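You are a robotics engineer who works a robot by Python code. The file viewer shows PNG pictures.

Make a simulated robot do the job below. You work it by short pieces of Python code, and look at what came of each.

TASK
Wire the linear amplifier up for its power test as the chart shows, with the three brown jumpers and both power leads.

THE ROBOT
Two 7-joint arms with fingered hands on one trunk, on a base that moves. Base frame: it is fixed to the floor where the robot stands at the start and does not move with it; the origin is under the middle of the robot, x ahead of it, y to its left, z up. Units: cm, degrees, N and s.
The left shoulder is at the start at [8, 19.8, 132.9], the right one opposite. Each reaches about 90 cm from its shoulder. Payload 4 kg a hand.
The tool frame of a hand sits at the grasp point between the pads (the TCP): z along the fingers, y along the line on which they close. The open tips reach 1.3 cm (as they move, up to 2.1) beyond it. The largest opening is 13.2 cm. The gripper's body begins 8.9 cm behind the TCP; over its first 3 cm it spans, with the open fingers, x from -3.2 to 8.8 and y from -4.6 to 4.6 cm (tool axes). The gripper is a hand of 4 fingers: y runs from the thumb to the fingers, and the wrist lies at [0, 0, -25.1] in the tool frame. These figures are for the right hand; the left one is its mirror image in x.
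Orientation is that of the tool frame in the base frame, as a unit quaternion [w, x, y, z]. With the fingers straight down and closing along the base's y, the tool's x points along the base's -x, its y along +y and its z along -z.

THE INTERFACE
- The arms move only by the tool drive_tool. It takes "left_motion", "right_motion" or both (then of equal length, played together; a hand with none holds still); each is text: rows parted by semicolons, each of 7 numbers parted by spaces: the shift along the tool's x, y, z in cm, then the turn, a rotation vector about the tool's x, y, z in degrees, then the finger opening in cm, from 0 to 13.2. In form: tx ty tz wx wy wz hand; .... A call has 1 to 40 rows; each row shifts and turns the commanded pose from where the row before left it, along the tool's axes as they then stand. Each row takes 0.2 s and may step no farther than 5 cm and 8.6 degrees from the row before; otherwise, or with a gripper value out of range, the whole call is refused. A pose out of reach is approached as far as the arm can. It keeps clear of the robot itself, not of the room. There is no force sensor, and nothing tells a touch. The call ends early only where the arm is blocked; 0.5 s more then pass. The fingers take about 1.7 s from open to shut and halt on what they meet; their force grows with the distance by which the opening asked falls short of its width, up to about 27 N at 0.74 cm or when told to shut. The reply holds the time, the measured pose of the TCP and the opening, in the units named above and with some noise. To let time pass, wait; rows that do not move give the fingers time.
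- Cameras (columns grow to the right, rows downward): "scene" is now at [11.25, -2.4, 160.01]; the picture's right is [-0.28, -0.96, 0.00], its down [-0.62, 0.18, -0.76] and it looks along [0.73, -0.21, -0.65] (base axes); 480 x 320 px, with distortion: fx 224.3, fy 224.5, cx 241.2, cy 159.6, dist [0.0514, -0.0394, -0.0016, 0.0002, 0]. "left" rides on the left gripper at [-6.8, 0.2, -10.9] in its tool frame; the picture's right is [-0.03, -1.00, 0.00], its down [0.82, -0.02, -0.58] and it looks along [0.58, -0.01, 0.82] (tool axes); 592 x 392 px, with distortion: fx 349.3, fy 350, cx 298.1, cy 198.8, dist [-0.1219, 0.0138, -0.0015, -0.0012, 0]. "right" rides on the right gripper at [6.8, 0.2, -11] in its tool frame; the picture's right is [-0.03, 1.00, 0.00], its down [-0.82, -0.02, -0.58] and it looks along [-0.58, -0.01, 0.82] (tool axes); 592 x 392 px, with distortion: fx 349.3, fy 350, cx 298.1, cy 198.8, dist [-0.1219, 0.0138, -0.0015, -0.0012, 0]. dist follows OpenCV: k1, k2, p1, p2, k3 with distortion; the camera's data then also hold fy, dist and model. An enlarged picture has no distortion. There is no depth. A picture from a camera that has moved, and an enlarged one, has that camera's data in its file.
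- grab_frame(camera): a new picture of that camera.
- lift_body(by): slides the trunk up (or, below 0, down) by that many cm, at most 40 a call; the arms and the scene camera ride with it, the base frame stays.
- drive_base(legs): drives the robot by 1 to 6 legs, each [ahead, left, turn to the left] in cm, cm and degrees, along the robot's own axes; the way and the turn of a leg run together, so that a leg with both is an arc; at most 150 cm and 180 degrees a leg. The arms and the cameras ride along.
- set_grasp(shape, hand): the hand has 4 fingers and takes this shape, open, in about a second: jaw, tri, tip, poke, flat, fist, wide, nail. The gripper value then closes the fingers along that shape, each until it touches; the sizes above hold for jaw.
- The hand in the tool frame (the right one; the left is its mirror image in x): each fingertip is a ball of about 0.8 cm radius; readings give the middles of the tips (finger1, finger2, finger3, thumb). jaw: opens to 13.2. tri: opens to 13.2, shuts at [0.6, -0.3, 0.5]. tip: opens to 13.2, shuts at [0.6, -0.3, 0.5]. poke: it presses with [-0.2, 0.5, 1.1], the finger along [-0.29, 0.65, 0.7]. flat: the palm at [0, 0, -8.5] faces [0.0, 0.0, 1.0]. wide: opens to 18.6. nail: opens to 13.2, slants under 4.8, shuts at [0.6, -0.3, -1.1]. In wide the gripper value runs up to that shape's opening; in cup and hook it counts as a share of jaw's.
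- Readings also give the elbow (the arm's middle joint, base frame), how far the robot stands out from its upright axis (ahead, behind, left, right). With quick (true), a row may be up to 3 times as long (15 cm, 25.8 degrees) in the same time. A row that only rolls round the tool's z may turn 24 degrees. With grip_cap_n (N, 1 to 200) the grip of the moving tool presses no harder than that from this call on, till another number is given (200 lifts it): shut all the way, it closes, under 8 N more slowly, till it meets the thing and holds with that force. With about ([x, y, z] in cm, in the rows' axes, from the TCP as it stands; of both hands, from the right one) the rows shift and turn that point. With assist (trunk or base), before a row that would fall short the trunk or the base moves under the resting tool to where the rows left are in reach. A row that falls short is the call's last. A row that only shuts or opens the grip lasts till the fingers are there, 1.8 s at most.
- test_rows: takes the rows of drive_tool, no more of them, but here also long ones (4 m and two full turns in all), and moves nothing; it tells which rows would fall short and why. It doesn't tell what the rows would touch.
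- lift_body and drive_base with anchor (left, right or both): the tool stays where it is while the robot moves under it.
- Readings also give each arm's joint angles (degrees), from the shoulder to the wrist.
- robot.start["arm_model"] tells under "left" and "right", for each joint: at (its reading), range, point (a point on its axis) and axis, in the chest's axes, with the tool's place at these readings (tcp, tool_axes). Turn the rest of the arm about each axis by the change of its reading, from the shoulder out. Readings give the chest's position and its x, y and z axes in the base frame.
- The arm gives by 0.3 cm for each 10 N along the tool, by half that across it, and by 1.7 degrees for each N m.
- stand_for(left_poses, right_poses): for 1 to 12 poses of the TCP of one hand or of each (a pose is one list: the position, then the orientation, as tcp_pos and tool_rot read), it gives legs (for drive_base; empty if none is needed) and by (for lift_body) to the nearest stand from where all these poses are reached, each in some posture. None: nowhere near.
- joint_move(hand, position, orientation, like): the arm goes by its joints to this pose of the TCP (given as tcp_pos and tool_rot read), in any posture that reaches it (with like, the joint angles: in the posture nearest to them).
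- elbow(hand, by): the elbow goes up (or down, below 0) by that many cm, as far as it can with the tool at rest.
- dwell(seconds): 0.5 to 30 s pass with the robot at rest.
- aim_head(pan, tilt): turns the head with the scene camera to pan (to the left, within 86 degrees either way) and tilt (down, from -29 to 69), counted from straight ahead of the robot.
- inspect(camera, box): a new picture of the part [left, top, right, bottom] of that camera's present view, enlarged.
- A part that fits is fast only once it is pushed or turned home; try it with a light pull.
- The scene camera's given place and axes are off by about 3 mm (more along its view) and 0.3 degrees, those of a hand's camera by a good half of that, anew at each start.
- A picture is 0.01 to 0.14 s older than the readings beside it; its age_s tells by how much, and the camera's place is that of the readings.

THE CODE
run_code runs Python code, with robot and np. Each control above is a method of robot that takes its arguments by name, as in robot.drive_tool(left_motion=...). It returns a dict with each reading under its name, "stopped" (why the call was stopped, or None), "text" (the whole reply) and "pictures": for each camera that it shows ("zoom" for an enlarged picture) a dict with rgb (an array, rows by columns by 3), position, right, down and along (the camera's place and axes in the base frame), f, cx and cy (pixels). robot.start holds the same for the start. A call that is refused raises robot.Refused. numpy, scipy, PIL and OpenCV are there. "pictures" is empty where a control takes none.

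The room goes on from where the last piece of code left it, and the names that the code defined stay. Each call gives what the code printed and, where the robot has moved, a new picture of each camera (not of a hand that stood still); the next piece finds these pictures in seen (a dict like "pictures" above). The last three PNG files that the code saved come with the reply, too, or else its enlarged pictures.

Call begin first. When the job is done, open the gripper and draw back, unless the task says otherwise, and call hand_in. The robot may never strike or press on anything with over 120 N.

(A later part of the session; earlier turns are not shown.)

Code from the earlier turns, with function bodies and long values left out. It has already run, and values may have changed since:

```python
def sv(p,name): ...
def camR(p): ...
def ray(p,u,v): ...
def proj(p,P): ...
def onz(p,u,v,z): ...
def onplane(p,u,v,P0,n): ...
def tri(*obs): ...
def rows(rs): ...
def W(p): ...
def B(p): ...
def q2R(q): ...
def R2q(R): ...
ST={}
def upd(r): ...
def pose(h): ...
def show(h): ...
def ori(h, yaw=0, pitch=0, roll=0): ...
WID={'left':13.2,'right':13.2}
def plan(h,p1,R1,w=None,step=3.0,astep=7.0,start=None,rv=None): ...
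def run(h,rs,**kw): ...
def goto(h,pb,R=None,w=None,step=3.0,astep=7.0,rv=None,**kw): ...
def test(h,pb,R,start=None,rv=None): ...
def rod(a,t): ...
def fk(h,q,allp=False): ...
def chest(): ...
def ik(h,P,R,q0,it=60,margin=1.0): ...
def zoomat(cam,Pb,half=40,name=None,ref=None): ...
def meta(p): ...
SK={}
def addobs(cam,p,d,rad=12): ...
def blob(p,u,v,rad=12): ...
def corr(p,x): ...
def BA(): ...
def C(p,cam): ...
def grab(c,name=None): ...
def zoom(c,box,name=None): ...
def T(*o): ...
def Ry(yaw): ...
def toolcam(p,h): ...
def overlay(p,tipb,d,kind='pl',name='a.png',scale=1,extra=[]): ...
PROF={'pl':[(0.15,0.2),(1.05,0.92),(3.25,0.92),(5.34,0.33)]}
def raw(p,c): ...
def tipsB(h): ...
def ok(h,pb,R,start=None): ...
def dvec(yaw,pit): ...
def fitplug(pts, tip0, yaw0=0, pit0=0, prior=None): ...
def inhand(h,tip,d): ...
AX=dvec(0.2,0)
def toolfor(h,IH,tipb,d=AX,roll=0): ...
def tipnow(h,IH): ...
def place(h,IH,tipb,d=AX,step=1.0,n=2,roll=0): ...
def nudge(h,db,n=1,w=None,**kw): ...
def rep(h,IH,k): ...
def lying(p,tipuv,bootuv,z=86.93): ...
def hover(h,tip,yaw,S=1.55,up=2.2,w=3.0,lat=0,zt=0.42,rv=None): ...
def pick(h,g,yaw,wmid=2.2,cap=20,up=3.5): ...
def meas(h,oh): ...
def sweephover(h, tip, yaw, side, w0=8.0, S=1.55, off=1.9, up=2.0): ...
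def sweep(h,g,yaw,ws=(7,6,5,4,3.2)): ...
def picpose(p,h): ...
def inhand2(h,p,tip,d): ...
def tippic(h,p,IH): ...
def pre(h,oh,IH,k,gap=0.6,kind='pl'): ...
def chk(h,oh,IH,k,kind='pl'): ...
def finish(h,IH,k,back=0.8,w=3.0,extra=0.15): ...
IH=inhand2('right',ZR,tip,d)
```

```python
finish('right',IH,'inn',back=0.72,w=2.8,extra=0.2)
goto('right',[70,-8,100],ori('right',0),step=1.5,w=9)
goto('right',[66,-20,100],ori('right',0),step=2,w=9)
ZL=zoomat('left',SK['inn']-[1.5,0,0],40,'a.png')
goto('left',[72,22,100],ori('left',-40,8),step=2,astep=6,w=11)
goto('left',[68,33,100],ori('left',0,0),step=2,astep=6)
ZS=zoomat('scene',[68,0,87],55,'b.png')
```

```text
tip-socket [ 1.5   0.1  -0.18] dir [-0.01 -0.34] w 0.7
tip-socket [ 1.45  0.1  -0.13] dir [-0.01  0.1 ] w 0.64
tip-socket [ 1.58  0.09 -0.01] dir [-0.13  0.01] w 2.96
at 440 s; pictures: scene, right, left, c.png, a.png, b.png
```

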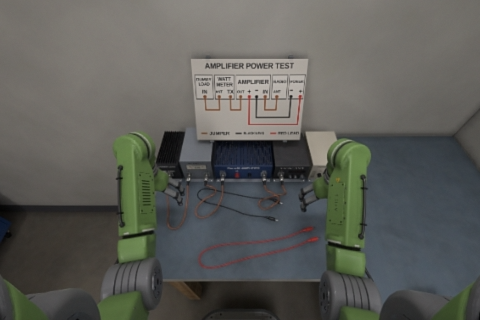

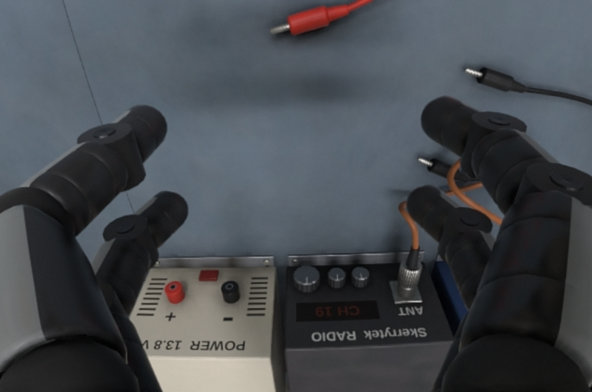

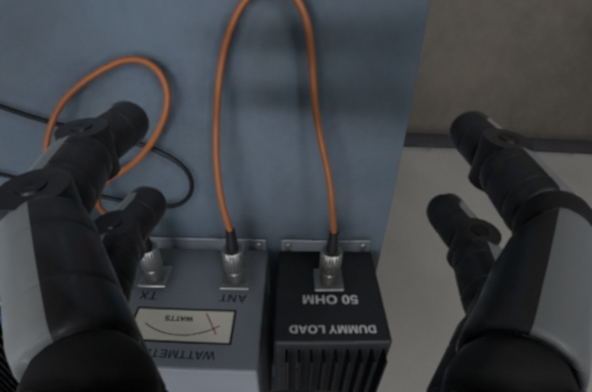

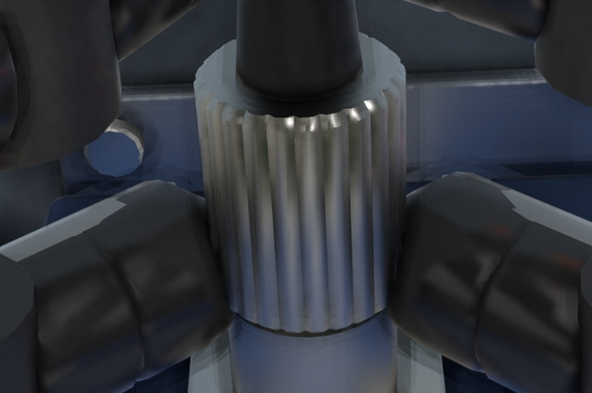

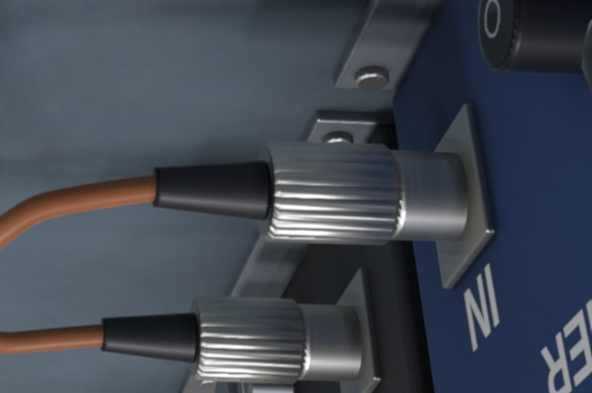

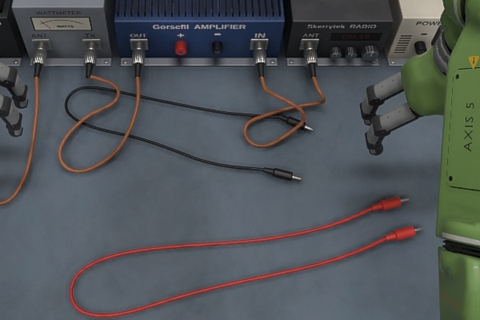

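```python
t,y=lying(ZS,(302,179),(266,170),z=86.6)
goto('right',[65,-10,97],ori('right',-50,-5),step=2,astep=6)
Z1=zoomat('right',t-Ry(y)*2.4,60,'a.png')
goto('right',t-Ry(y)*3.5+[0,0,6],ori('right',y),w=6,step=2,astep=6)
show('right')
ZR=zoomat('right',t-Ry(y)*2.4,60,'b.png')
```

```text
tip [65.72 -8.06 86.6 ] len 4.779220216077199 yaw -104.95462587156324
right B pos [66.51 -4.77 92.73] x [ 0.26  0.97 -0.  ] z [ 0. -0. -1.] w 5.95 j [-13.1, -1.3, 21.8, 87.8, 126.7, 138.9, 155.2] t 444.8
at 445 s; pictures: scene, right, a.png, b.png
```

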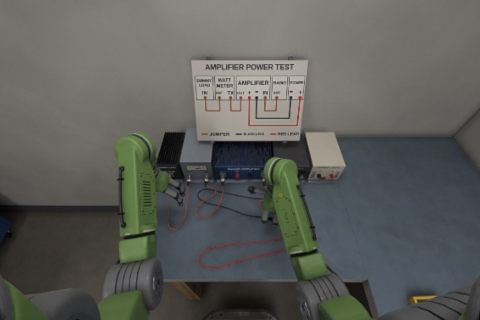

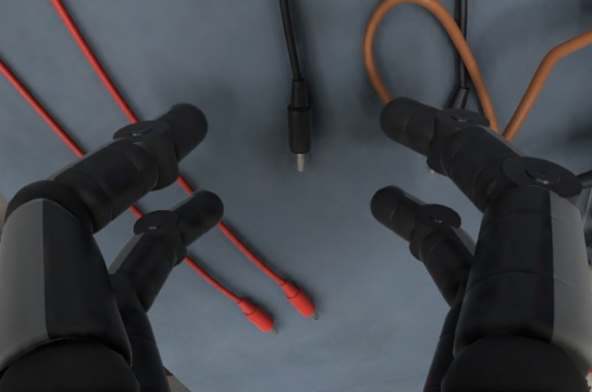

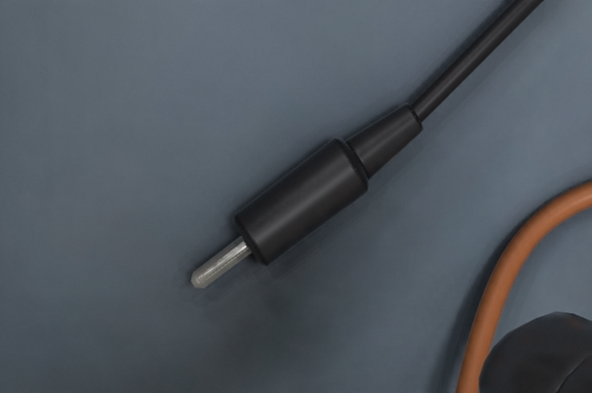

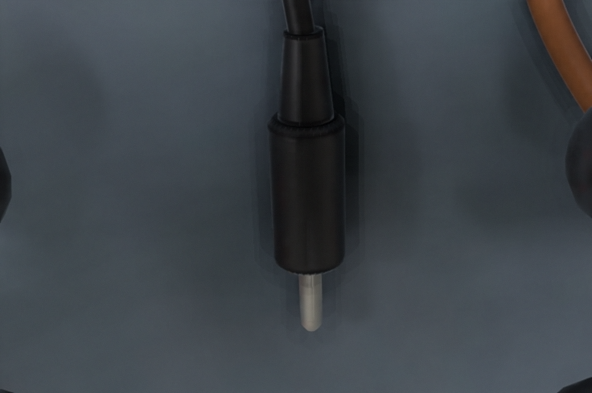

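```python
tip,e=T((Z1,193,284),(ZR,311,330));bt,e2=T((Z1,415,117),(ZR,304,32));print(tip,e,bt,e2,np.linalg.norm(tip-bt))
z=(tip[2]+bt[2])/2
for n,uv in dict(bf=(248,243),br=(352,164),e1=(282,177),e2=(320,232),p1=(219,254),p2=(231,268),r1=(346,142),r2=(369,177),r3=(407,103),r4=(423,129),w1=(470,44),w2=(483,57)).items():
    c=B(onz(Z1,*uv,z));d=(tip-bt)/np.linalg.norm(tip-bt);print(n,round((tip-c)@d,2),round(np.cross(d,c-tip)[2],2))
```

```text
[65.9  -8.07 86.71] [0.03 0.03] [67.22 -3.14 86.7 ] [0.04 0.04] 5.1095719290325885
bf 1.35 -0.02
br 3.75 -0.04
e1 2.54 -0.65
e2 2.61 0.66
p1 0.76 -0.19
p2 0.81 0.18
r1 3.86 -0.45
r2 3.9 0.36
r3 5.12 -0.34
r4 5.15 0.24
w1 6.51 -0.5
w2 6.61 -0.17
at 445 s; pictures: none, as the robot has not moved
```

```python
PROF['bn']=[(0.15,0.2),(1.42,0.64),(3.7,0.64),(5.1,0.29)]
yaw=np.degrees(np.arctan2(*(tip-bt)[[1,0]]));print(yaw)
tip[2]=86.7
g=hover('right',tip,yaw,S=1.9,w=2.3,zt=0.6)
zoom('right',[180,70,420,230],'a.png')
pick('right',g,yaw,wmid=1.6,cap=18,up=3)
ZR=zoom('right',[200,115,395,245],'b.png')
```

```text
-104.97695212115951
grip [ 0.1  -0.02  0.25] 0.03 [[1.78, 0.91, 0.62], [-1.86, 1.3, 0.58], [-1.85, -1.29, 0.55], [1.81, -0.84, 0.52]]
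lifted 0.03 [[1.83, 0.77, 0.63], [-1.8, 0.97, 0.5], [-1.79, -1.0, 0.56], [1.87, -0.58, 0.61]]
at 451 s; pictures: scene, right, a.png, b.png
```

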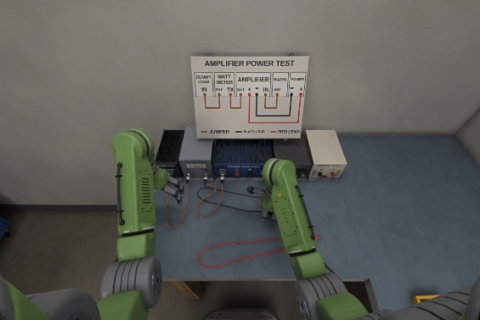

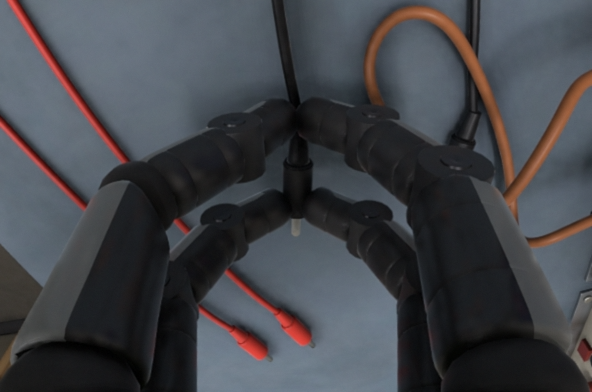

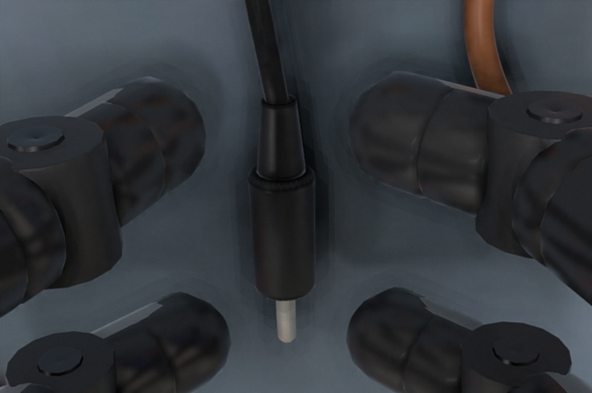

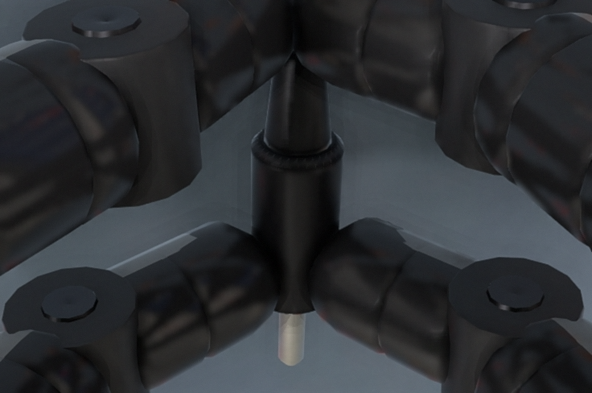

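```python
nudge('right',[0,0,3],n=3)
goto('right',[64,-12,94],ori('right',-70),step=1.2,astep=5)
goto('right',[69,-23,92],ori('right',0),step=1.2,astep=5)
print(ST['right_fingertips'])
goto('left',[72,18,101],ori('left',-40,8),step=2,astep=6,w=11)
goto('left',[74,-6,97],ori('left',-88,22),step=2,astep=6)
upd(robot.dwell(seconds=0.5))
show('left');show('right')
ZL,ZR=meas('right','left')
```

```text
off by [-0.19  0.25 -0.03] 0.2649975958728089
[[1.81, 0.73, 0.56], [-1.87, 0.58, 0.42], [-1.81, -0.61, 0.49], [1.92, -0.44, 0.6]]
left B pos [74.18 -6.1  96.97] x [ 0.04 -0.93  0.37] z [ 0.01 -0.37 -0.93] w 10.96 j [-26.4, 19.7, 25.7, 59.1, 161.5, 114.7, -6.4] t 464.1
right B pos [ 68.96 -22.95  91.91] x [-1.  0.  0.] z [-0. -0. -1.] w 0.03 j [12.8, -4.1, 37.1, 72.8, 130.0, 134.1, 27.6] t 464.1
at 464 s; pictures: scene, right, left, a.png, b.png
```

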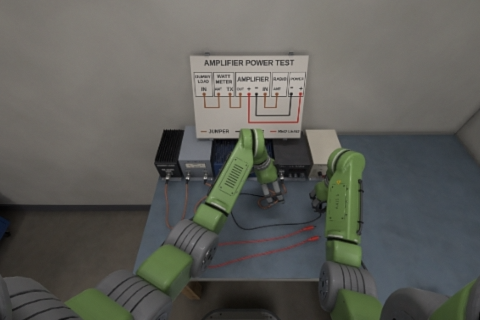

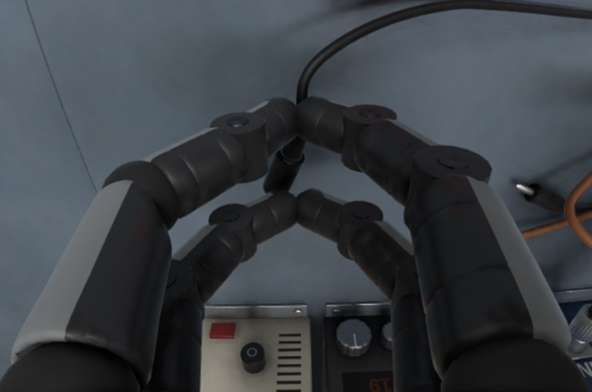

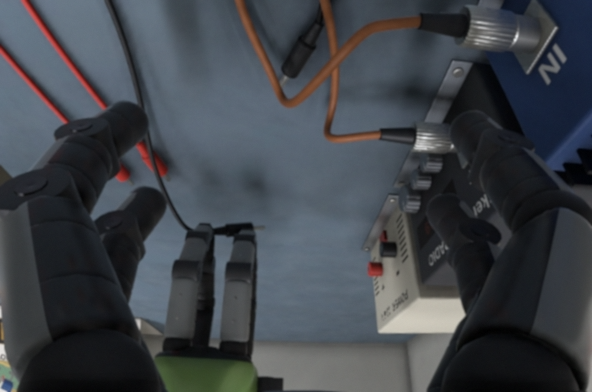

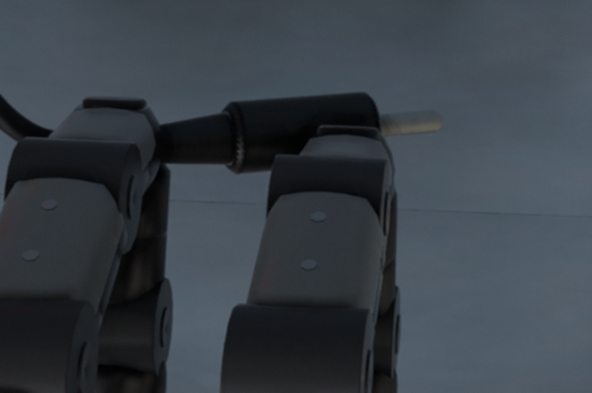

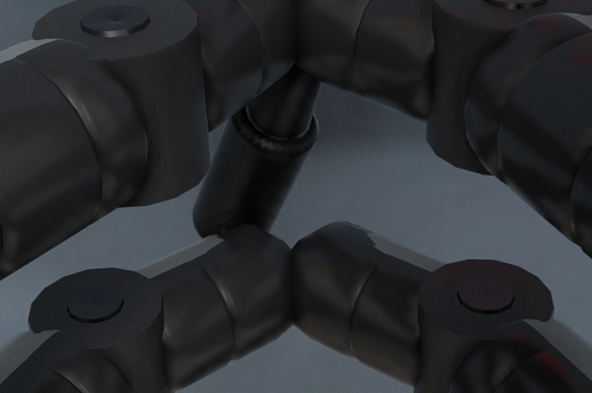

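```python
goto('right',[69,-23,88.6],ori('right',5),step=0.8)
goto('right',[69,-23,87.9],ori('right',5),step=0.4)
for w in [0.8,1.6,2.6]: run('right',[[0,0,0,0,0,0,w]]*2)
nudge('right',[0,0,5],n=4)
upd(robot.set_grasp(shape='nail',hand='right'));WID['right']=ST['right_width']
run('right',[[0,0,0,0,0,0,4.0]]*2)
print(ST['right_fingertips'])
ZR=zoom('right',[160,60,430,240],'a.png')
```

```text
off by [-0.08  0.23  0.37] 0.2931461431420952
[[1.74, 2.74, -1.16], [-1.76, 2.8, -1.18], [-1.77, -2.84, -1.13], [1.86, -2.77, -1.12]]
at 475 s; pictures: scene, right, a.png
```

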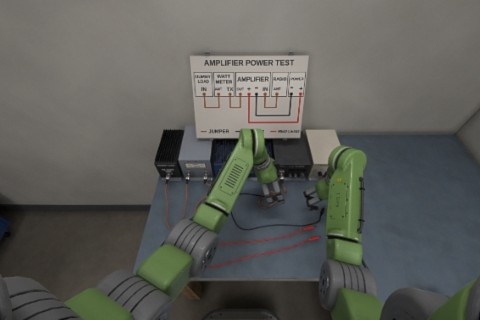

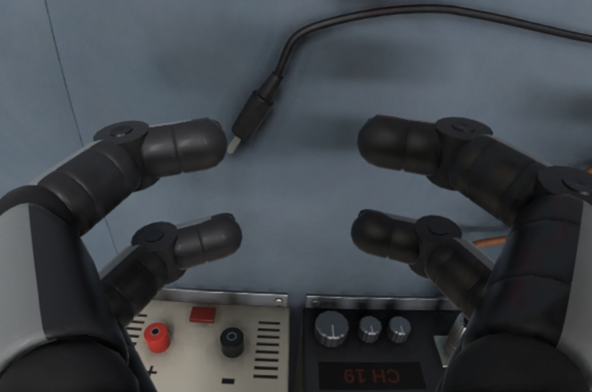

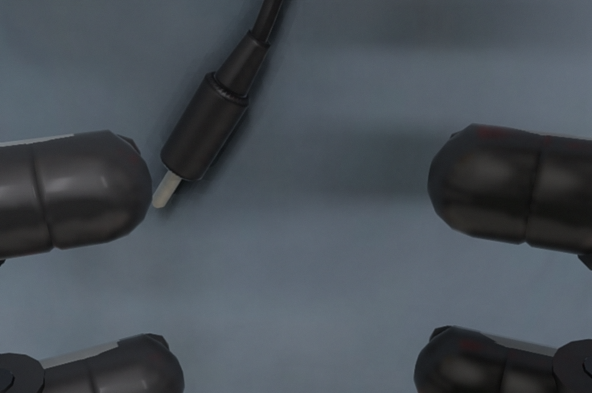

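```python
tip,yaw=lying(ZR,(157,207),(259,37),z=86.7)
def nailhover(h,tip,yaw,S=2.0,w=2.4,lat=0):
    g=tip-Ry(yaw)*(S+1.8)+Ry(yaw+90)*lat;g[2]=85.8
    goto(h,g+[0,0,2.0],ori(h,yaw),w=w,step=1.5,astep=5)
    goto(h,g+[0,0,1.2],ori(h,yaw),w=w)
    return g
g=nailhover('right',tip,yaw)
zoom('right',[180,90,420,250],'a.png')
goto('right',g+[0,0,0.5],ori('right',yaw),step=0.5)
for i in range(4):
    nudge('right',[0,0,-0.15]);print(B(pose('right')[0])[2],tipsB('right')[:,2],np.array(ST['right_fingertips'])[:,2])
zoom('right',[180,90,420,250],'b.png')
ZL=zoomat('left',g+[0,0,1],45,'c.png')
```

```text
tip [ 71.59 -26.31  86.7 ] len 5.104948846452664 yaw -28.958508596198687
86.33 [87.39 87.4  87.35 87.48] [-1.05 -1.07 -1.03 -1.15]
86.1 [87.16 87.17 87.12 87.25] [-1.05 -1.07 -1.03 -1.15]
85.79 [86.85 86.86 86.81 86.94] [-1.05 -1.07 -1.03 -1.15]
85.7 [86.76 86.77 86.72 86.85] [-1.05 -1.07 -1.03 -1.15]
at 481 s; pictures: scene, right, a.png, b.png, c.png
```

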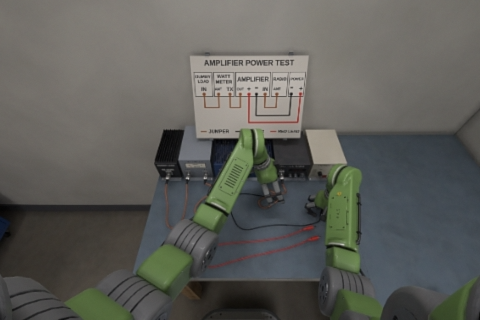

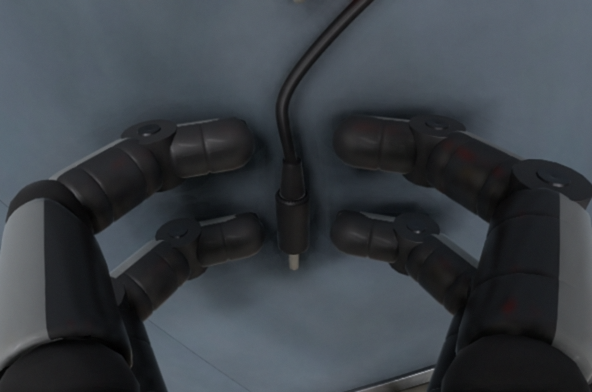

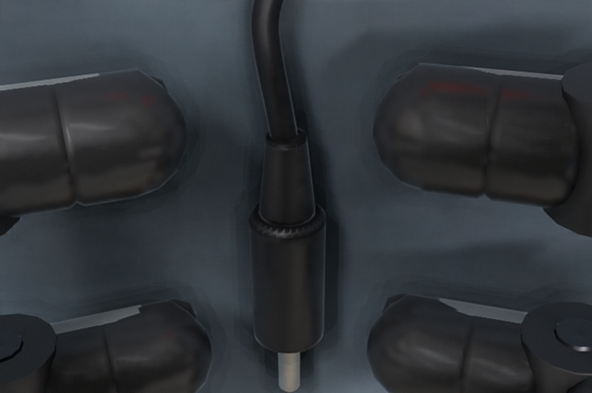

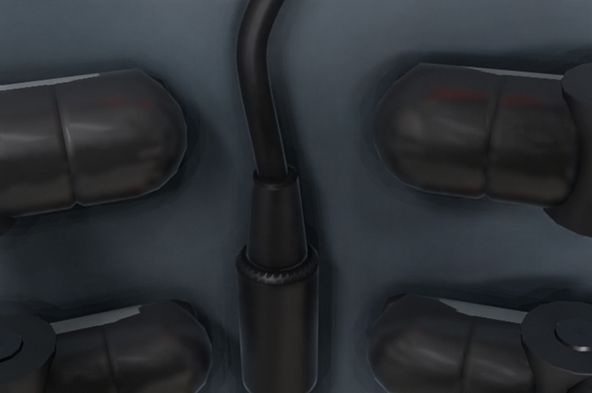

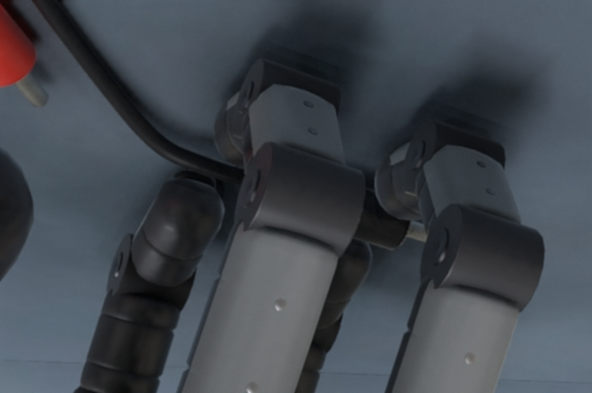

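```python
def fpix(h):
    return grab(h)
for i in range(2):
    nudge('right',[0,0,-0.12]);upd(robot.dwell(seconds=0.5));print(B(pose('right')[0])[2],tipsB('right')[:,2],np.array(ST['right_fingertips'])[:,2])
    zoom('right',[180,110,420,270],'ab'[i]+'.png')
```

```text
85.79 [86.84 86.86 86.82 86.94] [-1.05 -1.07 -1.03 -1.15]
85.8 [86.86 86.88 86.82 86.88] [-1.05 -1.07 -1.03 -1.09]
at 483 s; pictures: scene, a.png, b.png
```

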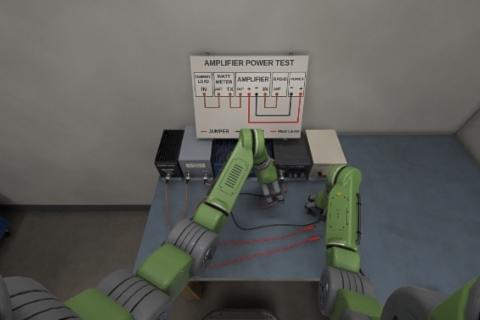

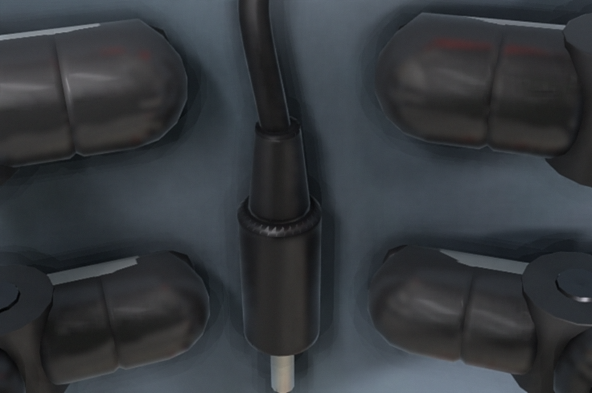

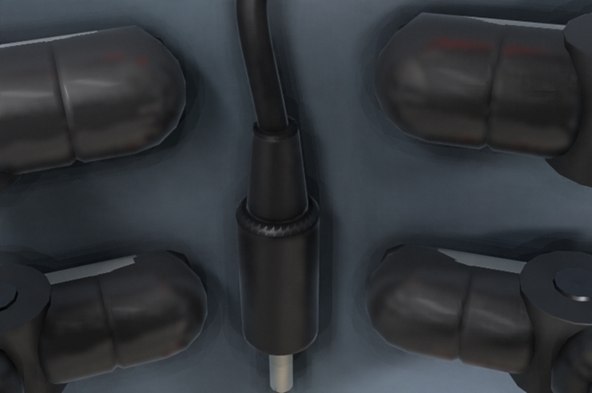

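```python
nudge('right',np.array([0,0,0.17])-Ry(yaw+90)*0.08)
run('right',[[0,0,0,0,0,0,0]]*3,grip_cap_n=6)
print(ST['right_width'],ST['right_fingertips'],B(pose('right')[0]))
zoom('right',[180,120,420,280],'a.png')
nudge('right',[0,0,4],n=5)
print(ST['right_width'],ST['right_fingertips'])
zoom('right',[180,120,420,280],'b.png')
ZL=zoomat('left',B(pose('right')[0])+[0,0,1],45,'c.png')
```

```text
0.49 [[1.82, 0.75, -0.95], [-1.82, 1.24, -0.93], [-1.88, -1.36, -1.04], [1.91, -1.04, -1.06]] [ 68.2  -24.53  85.67]
0.19 [[1.86, 0.59, -1.04], [-1.79, 1.13, -1.1], [-1.8, -1.25, -1.1], [1.94, -0.94, -1.05]]
at 486 s; pictures: scene, right, a.png, b.png, c.png
```

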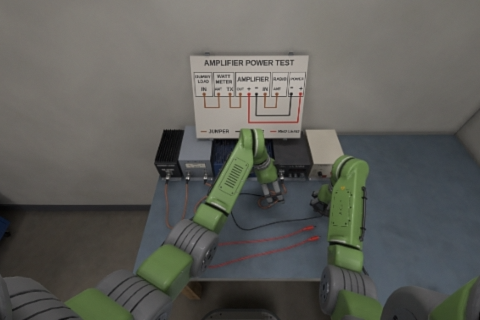

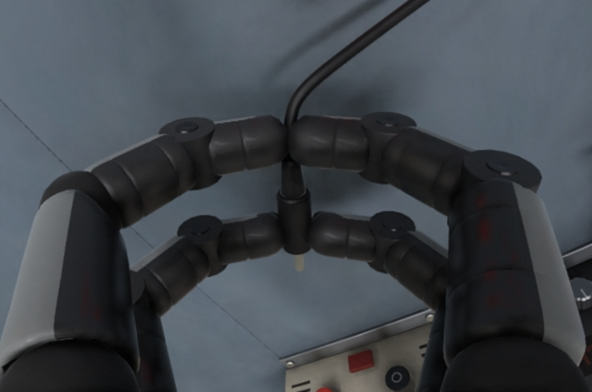

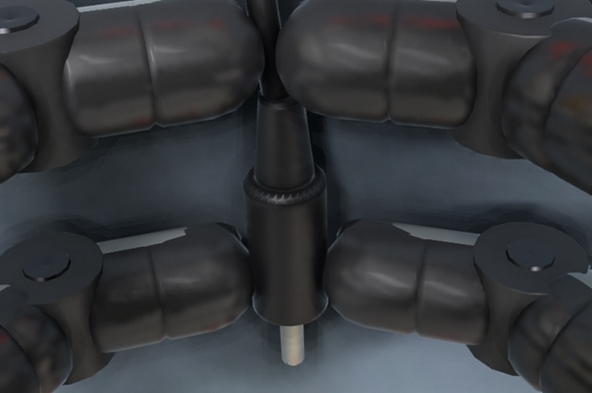

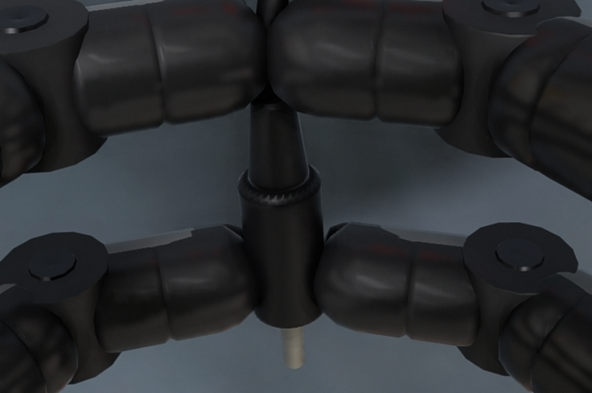

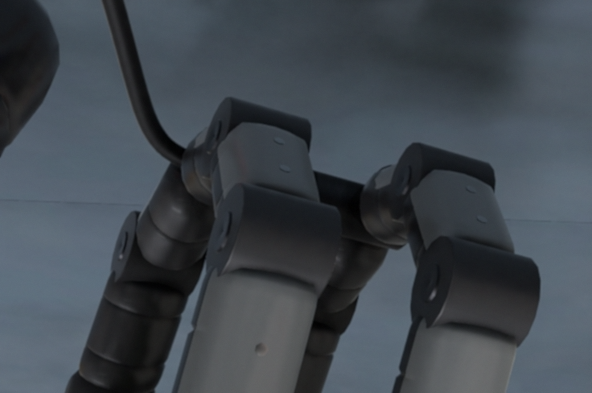

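```python
run('right',[[0,0,0,0,0,0,0]]*3,grip_cap_n=14)
print(ST['right_width'],ST['right_fingertips'])
goto('right',[68,-25,90],ori('right',0),step=1,astep=4)
upd(robot.dwell(seconds=1.0));print(ST['right_width'],ST['right_fingertips'])
def measn(h,oh):
    p=B(pose(h)[0]+pose(h)[1]@np.array([1.3 if h=='left' else -1.3,0,-1.0]))
    ZO=zoomat(oh,p,33,'a.png'); ZH=zoom(h,[200,145,395,275],'b.png'); return ZO,ZH
ZL,ZR=measn('right','left')
PT=toolcam(grab('right'),'right')
for uv in [(245,238),(200,245),(345,235),(392,243)]: print(onplane(PT,*uv,[-1.8,0,0],np.array([1.,0,0])))
```

```text
0.16 [[1.83, 0.51, -1.06], [-1.79, 1.13, -1.1], [-1.82, -1.1, -1.1], [1.93, -0.86, -1.1]]
0.15 [[1.83, 0.51, -1.06], [-1.79, 1.13, -1.1], [-1.82, -1.1, -1.1], [1.93, -0.86, -1.1]]
[-1.8  -1.76 -1.44]
[-1.8  -3.32 -1.79]
[-1.8   1.84 -1.37]
[-1.8   3.45 -1.85]
at 490 s; pictures: scene, right, a.png, b.png
```

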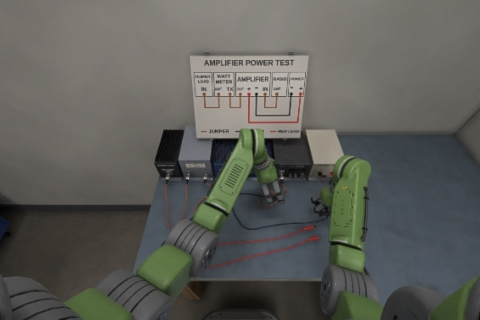

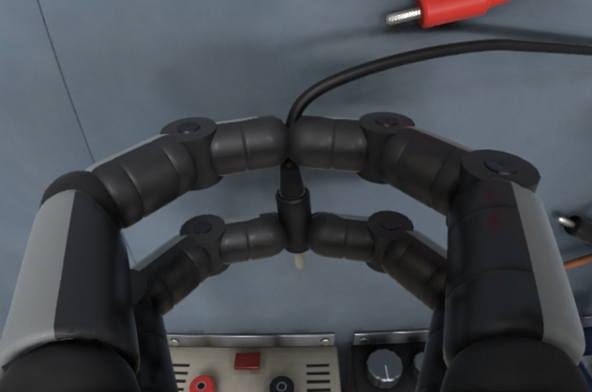

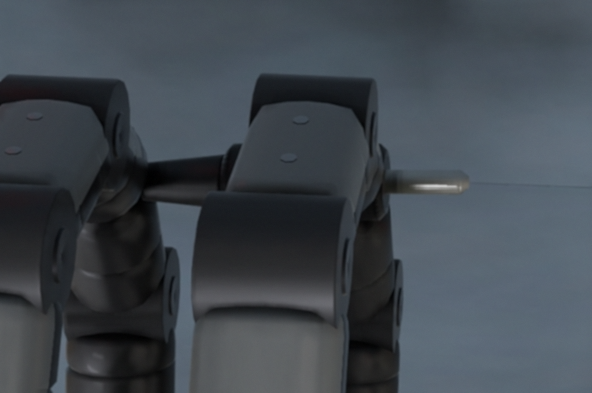

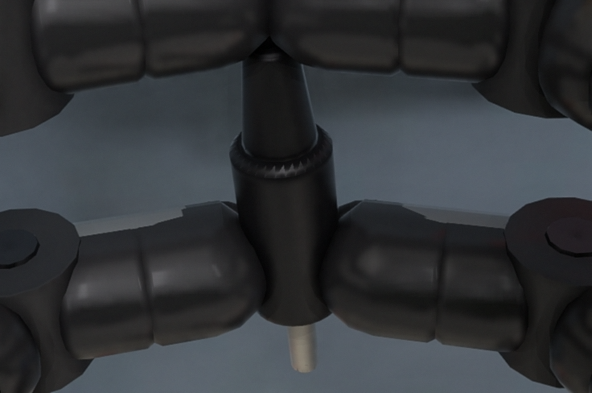

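```python
tip,d=fitplug([(ZL,470,182,0),(ZL,150,181,None),(ZL,220,180.5,None),(ZR,304,364,0.1),(ZR,281,152,3.75),(ZR,271,45,None)],[72,-25,91])
IH=inhand2('right',ZR,tip,d);print(IH)
goto('left',[75,-10,97],ori('left',-92,22),step=2)
ZL,ZR=pre('right','left',IH,'pm',0.7,'bn')
```

```text
fit [ 71.91 -24.85  90.94   3.22  -0.96] res [ 0.08  0.02 -0.02 -0.03  0.01 -0.01  0.01 -0.08  0.  ]
(array([-3.91,  0.13, -0.88]), array([-1.  ,  0.05,  0.02]))
tip [ 82.57 -26.21  90.47] err [ 0.01  0.03 -0.01] dir [0.11 0.27]
by picture [-0.48  0.    0.  ]
at 495 s; pictures: scene, right, left, b.png, a.png
```

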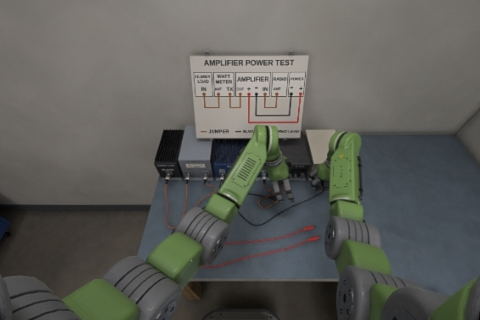

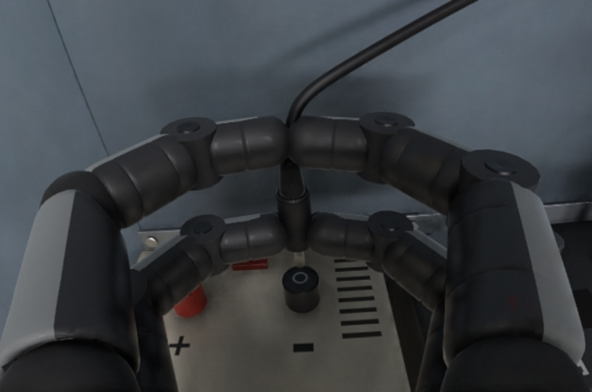

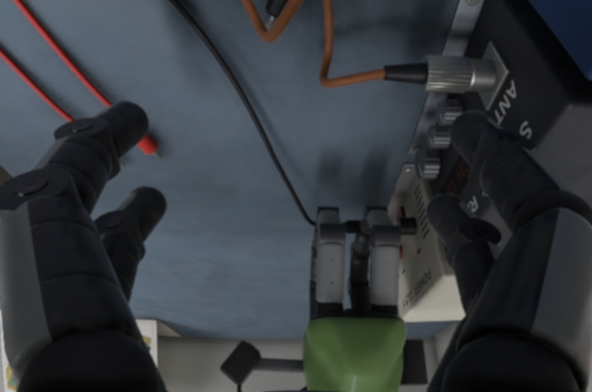

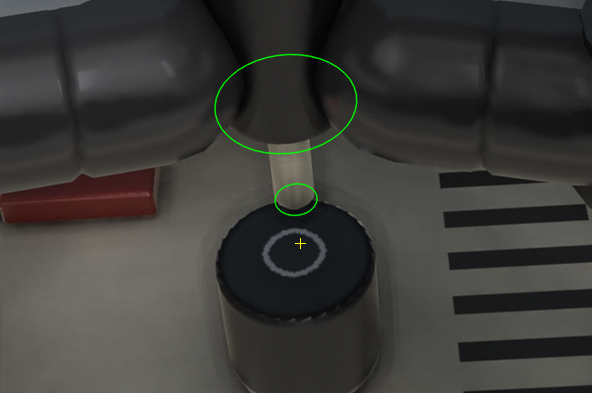

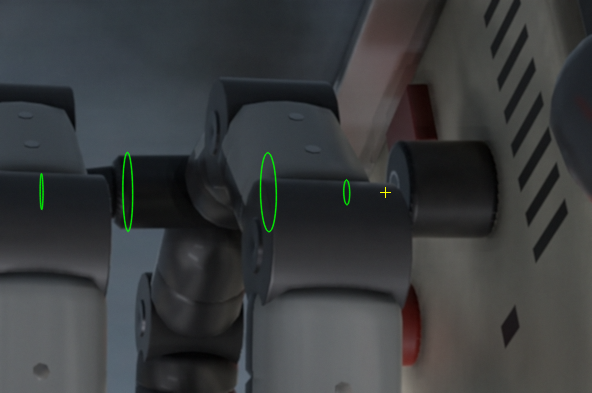

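```python
nudge('right',[0.3,-0.05,-0.05])
for i in range(3):
    nudge('right',AX*0.27);rep('right',IH,'pm')
ZR=zoomat('right',SK['pm']-[0.7,0,0],45,'a.png')
```

```text
tip-socket [ 0.02 -0.1  -0.18] dir [0.22 0.04] w 0.15
tip-socket [ 0.23 -0.03 -0.11] dir [0.22 0.04] w 0.15
tip-socket [ 0.4   0.05 -0.04] dir [0.22 0.17] w 0.15
at 500 s; pictures: scene, right, a.png
```

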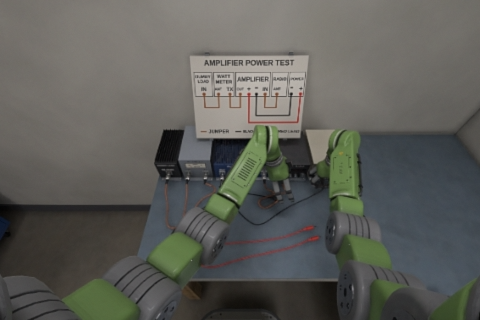

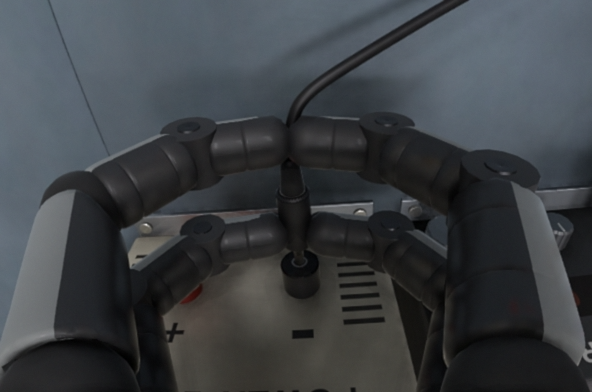

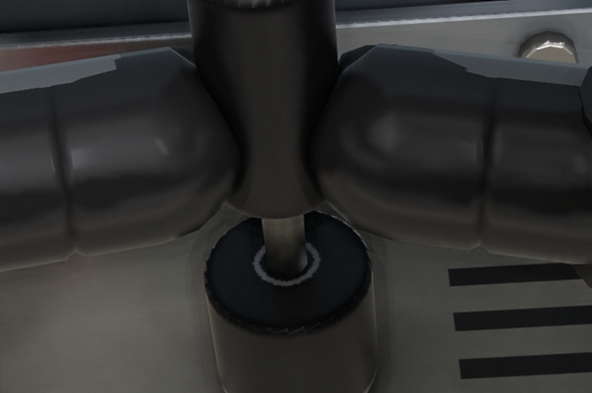

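```python
for i in range(6):
    nudge('right',AX*0.2);rep('right',IH,'pm')
ZR=zoomat('right',SK['pm']-[0.7,0,0],45,'a.png');print(ST['right_fingertips'])
```

```text
tip-socket [ 0.57 -0.04 -0.05] dir [0.22 0.16] w 0.15
tip-socket [ 0.74 -0.06 -0.05] dir [0.22 0.16] w 0.15
tip-socket [ 0.75 -0.06  0.04] dir [0.22 0.04] w 0.15
tip-socket [ 0.99 -0.06 -0.14] dir [0.11 0.04] w 0.1
tip-socket [ 1.08 -0.07 -0.13] dir [0.11 0.16] w 0.14
tip-socket [ 1.31 -0.08 -0.02] dir [0.11 0.16] w 0.14
[[1.83, 0.51, -1.06], [-1.79, 1.13, -1.1], [-1.82, -1.1, -1.1], [1.93, -0.86, -1.1]]
at 503 s; pictures: scene, right, a.png
```

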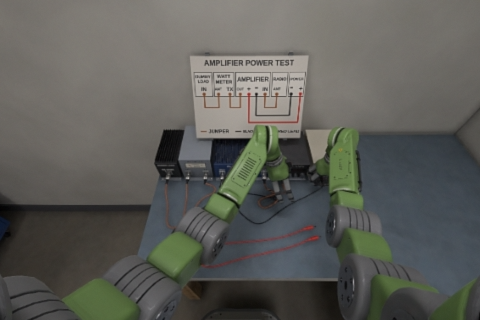

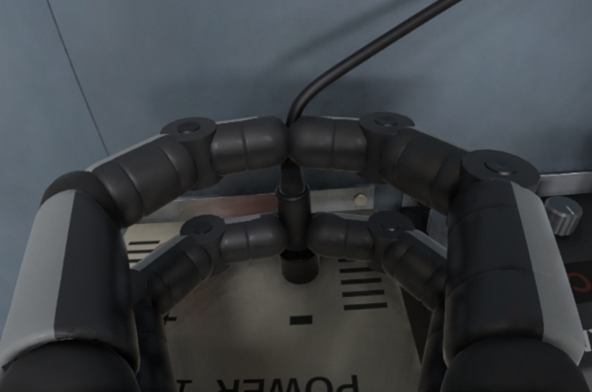

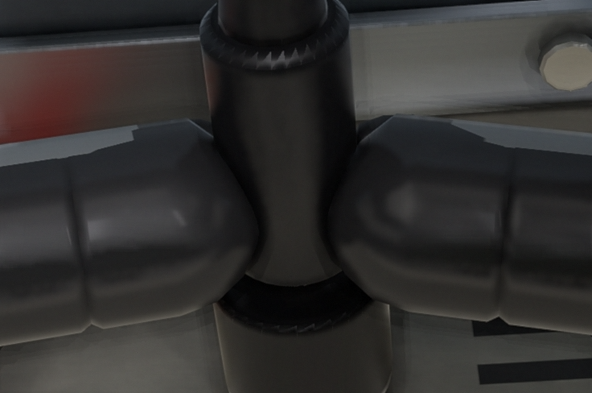

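```python
run('right',[[0,0,0,0,0,0,0]]*2,grip_cap_n=18)
for i in range(3):
    nudge('right',AX*0.17);rep('right',IH,'pm')
    ZR=zoom('right',[215,180,380,290],'abc'[i]+'.png')
print(ST['right_fingertips'])
```

```text
tip-socket [ 1.4   0.02 -0.18] dir [0.11 0.04] w 0.08
tip-socket [ 1.63  0.07 -0.05] dir [ 0.22 -0.07] w 0.08
tip-socket [ 1.64  0.08 -0.06] dir [ 0.22 -0.07] w 0.08
[[1.83, 0.51, -1.06], [-1.82, 1.16, -1.1], [-1.82, -1.1, -1.1], [1.93, -0.86, -1.1]]
at 506 s; pictures: scene, a.png, b.png, c.png
```

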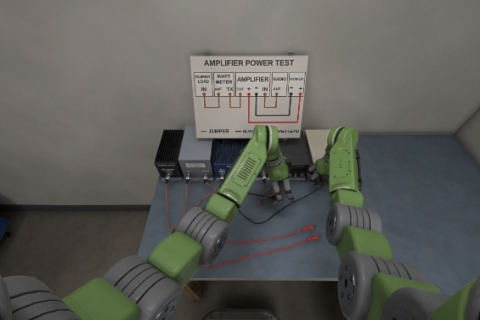

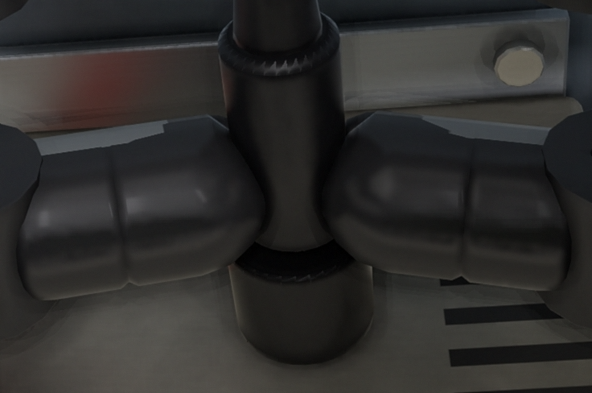

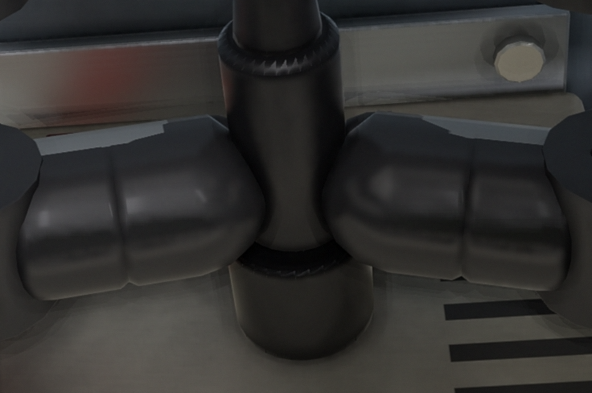

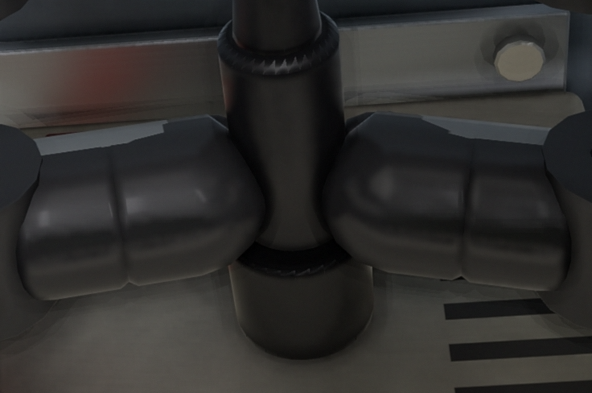

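```python
nudge('right',-AX*0.72,n=4);rep('right',IH,'pm')
zoom('right',[215,180,380,290],'b.png')
nudge('right',AX*0.25)
def nrelease(h):
    run(h,[[0,0,0,0,0,0,1.7]]*2)
    nudge(h,-AX*0.8,n=2)
    run(h,[[0,0,0,0,0,0,2.6]]*2)
    nudge(h,[-0.3,0,4.5],n=5)
nrelease('right')
ZL=zoomat('left',SK['pm']-[1.5,0,0],33,'a.png')
```

```text
tip-socket [ 1.62  0.06 -0.04] dir [0.22 0.17] w 0.08
at 512 s; pictures: scene, right, b.png, a.png
```

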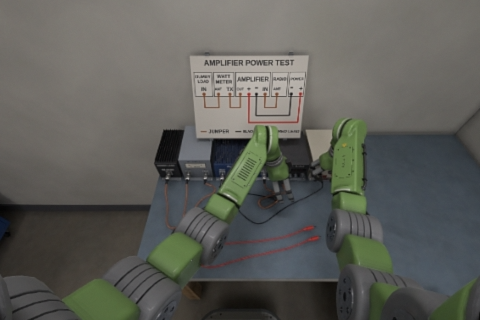

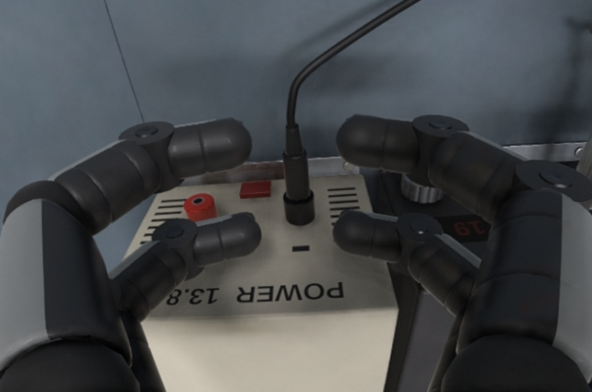

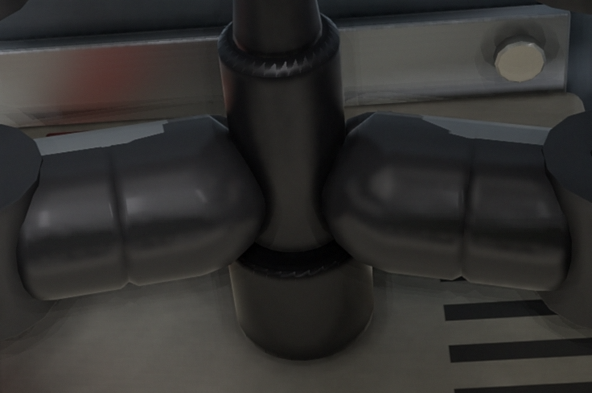

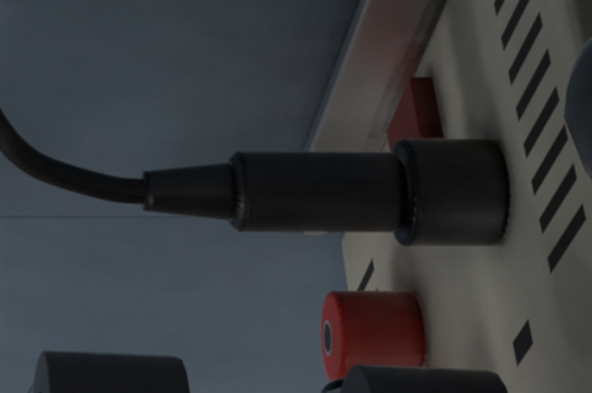

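```python
def online(p,u,v,k):
    o,dd=ray(p,u,v);a=W(SK[k]);b=W(AX)
    s=np.linalg.lstsq(np.c_[dd,-b],a-o,rcond=None)[0];return s[1]
print([online(ZL,*uv,'pm') for uv in [(147,191),(236,192),(406,192),(500,191)]])
goto('left',[72,18,101],ori('left',-40,8),step=2,astep=6,w=11)
goto('left',[68,33,100],ori('left',0,0),step=2,astep=6)
goto('right',[68,-24,98],ori('right',0),step=2)
ZS=zoomat('scene',[70,0,87],45,'b.png')
```

```text
[np.float64(-3.6795853752254253), np.float64(-2.353305378957354), np.float64(0.17384688093905426), np.float64(1.5679231007005112)]
at 519 s; pictures: scene, right, left, b.png
```

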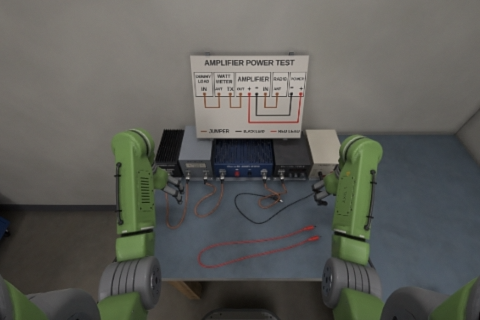

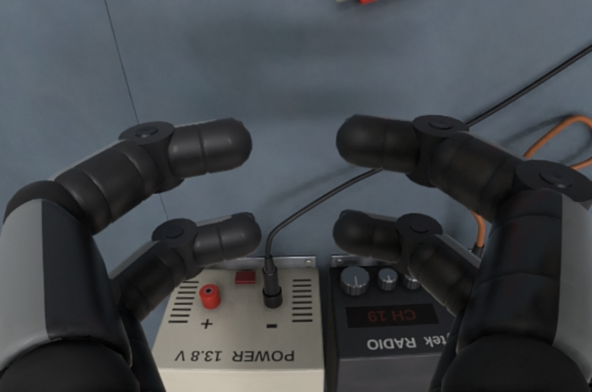

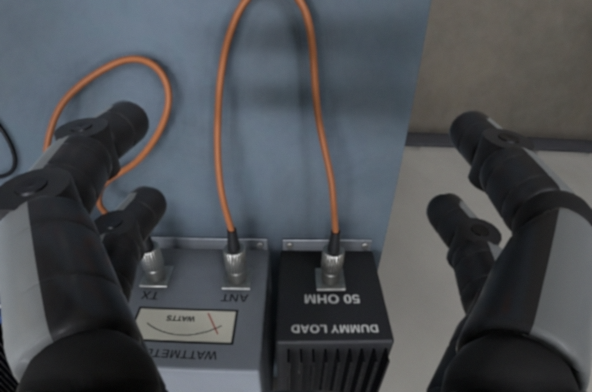

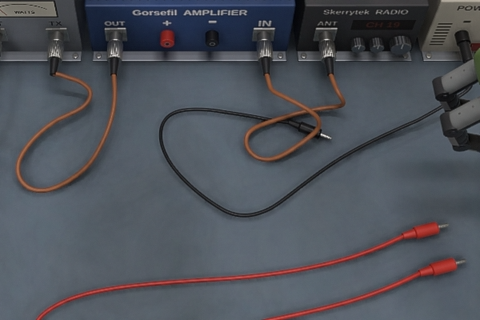

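```python
wp=np.array([B(onz(ZS,*uv,86.25)) for uv in [(285,122),(240,114),(215,110),(190,109),(170,115),(161,135)]]);print(wp)
goto('right',[70,-6,99],ori('right',-40),step=2,astep=6)
goto('right',[74.8,3,95],ori('right',-95),step=2,astep=6,w=3)
show('right')
ZR=zoom('right',[110,20,500,280],'a.png')
```

```text
[[75.19 -5.46 86.25]
 [76.21 -0.4  86.25]
 [76.72  2.44 86.25]
 [76.85  5.31 86.25]
 [76.06  7.59 86.25]
 [73.53  8.57 86.25]]
right B pos [74.74  2.93 95.07] x [ 0.09  1.   -0.01] z [ 0.   -0.01 -1.  ] w 2.85 j [-19.7, 22.8, 11.3, 73.4, 127.7, 137.2, 153.3] t 524.6
at 525 s; pictures: scene, right, a.png
```

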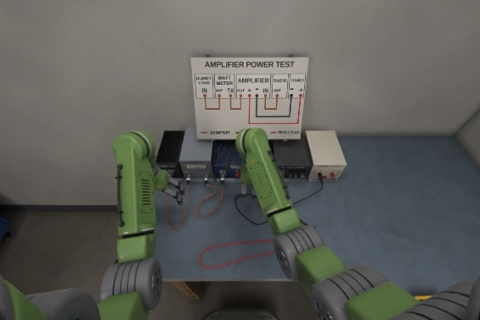

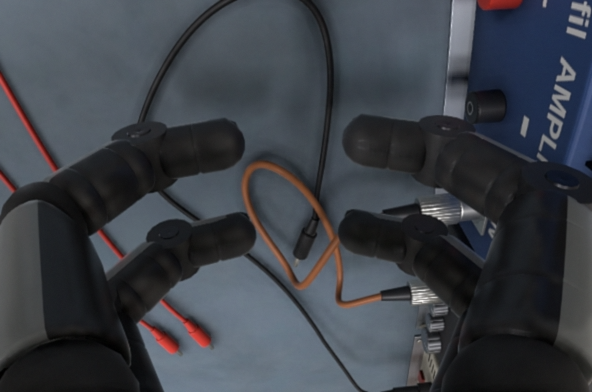

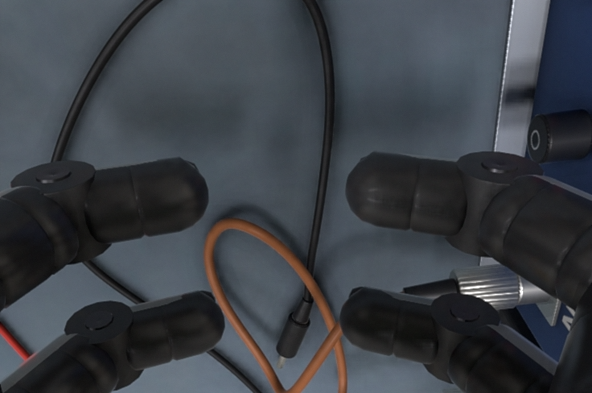

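```python
wp=np.array([B(onz(ZR,*uv,86.25)) for uv in [(309,295),(318,220),(327,150),(329,100),(327,50),(313,5)]]);print(wp)
pt=np.array([np.interp(3.0,wp[:,1],wp[:,0]),3.0,86.9])
R=ori('right',-48,-7)
g=pt-B(R@np.array([-1.8,0,-1.1]))
goto('right',g+[0,0,8],R,w=2.2,step=1.5,astep=6)
goto('right',g+[0,0,4.5],R,step=1)
sv(grab('right'),'a.png')
goto('right',g+[0,0,1.0],R,step=0.7)
print(tipsB('right'))
```

```text
[[75.34 -6.08 86.25]
 [76.14 -1.75 86.25]
 [76.77  1.56 86.25]
 [76.99  3.61 86.25]
 [77.03  5.45 86.25]
 [76.63  7.   86.25]]
[[76.02  6.77 88.3 ]
 [78.43  4.19 87.95]
 [75.56  1.58 87.87]
 [73.26  4.32 88.38]]
at 530 s; pictures: scene, right, a.png
```

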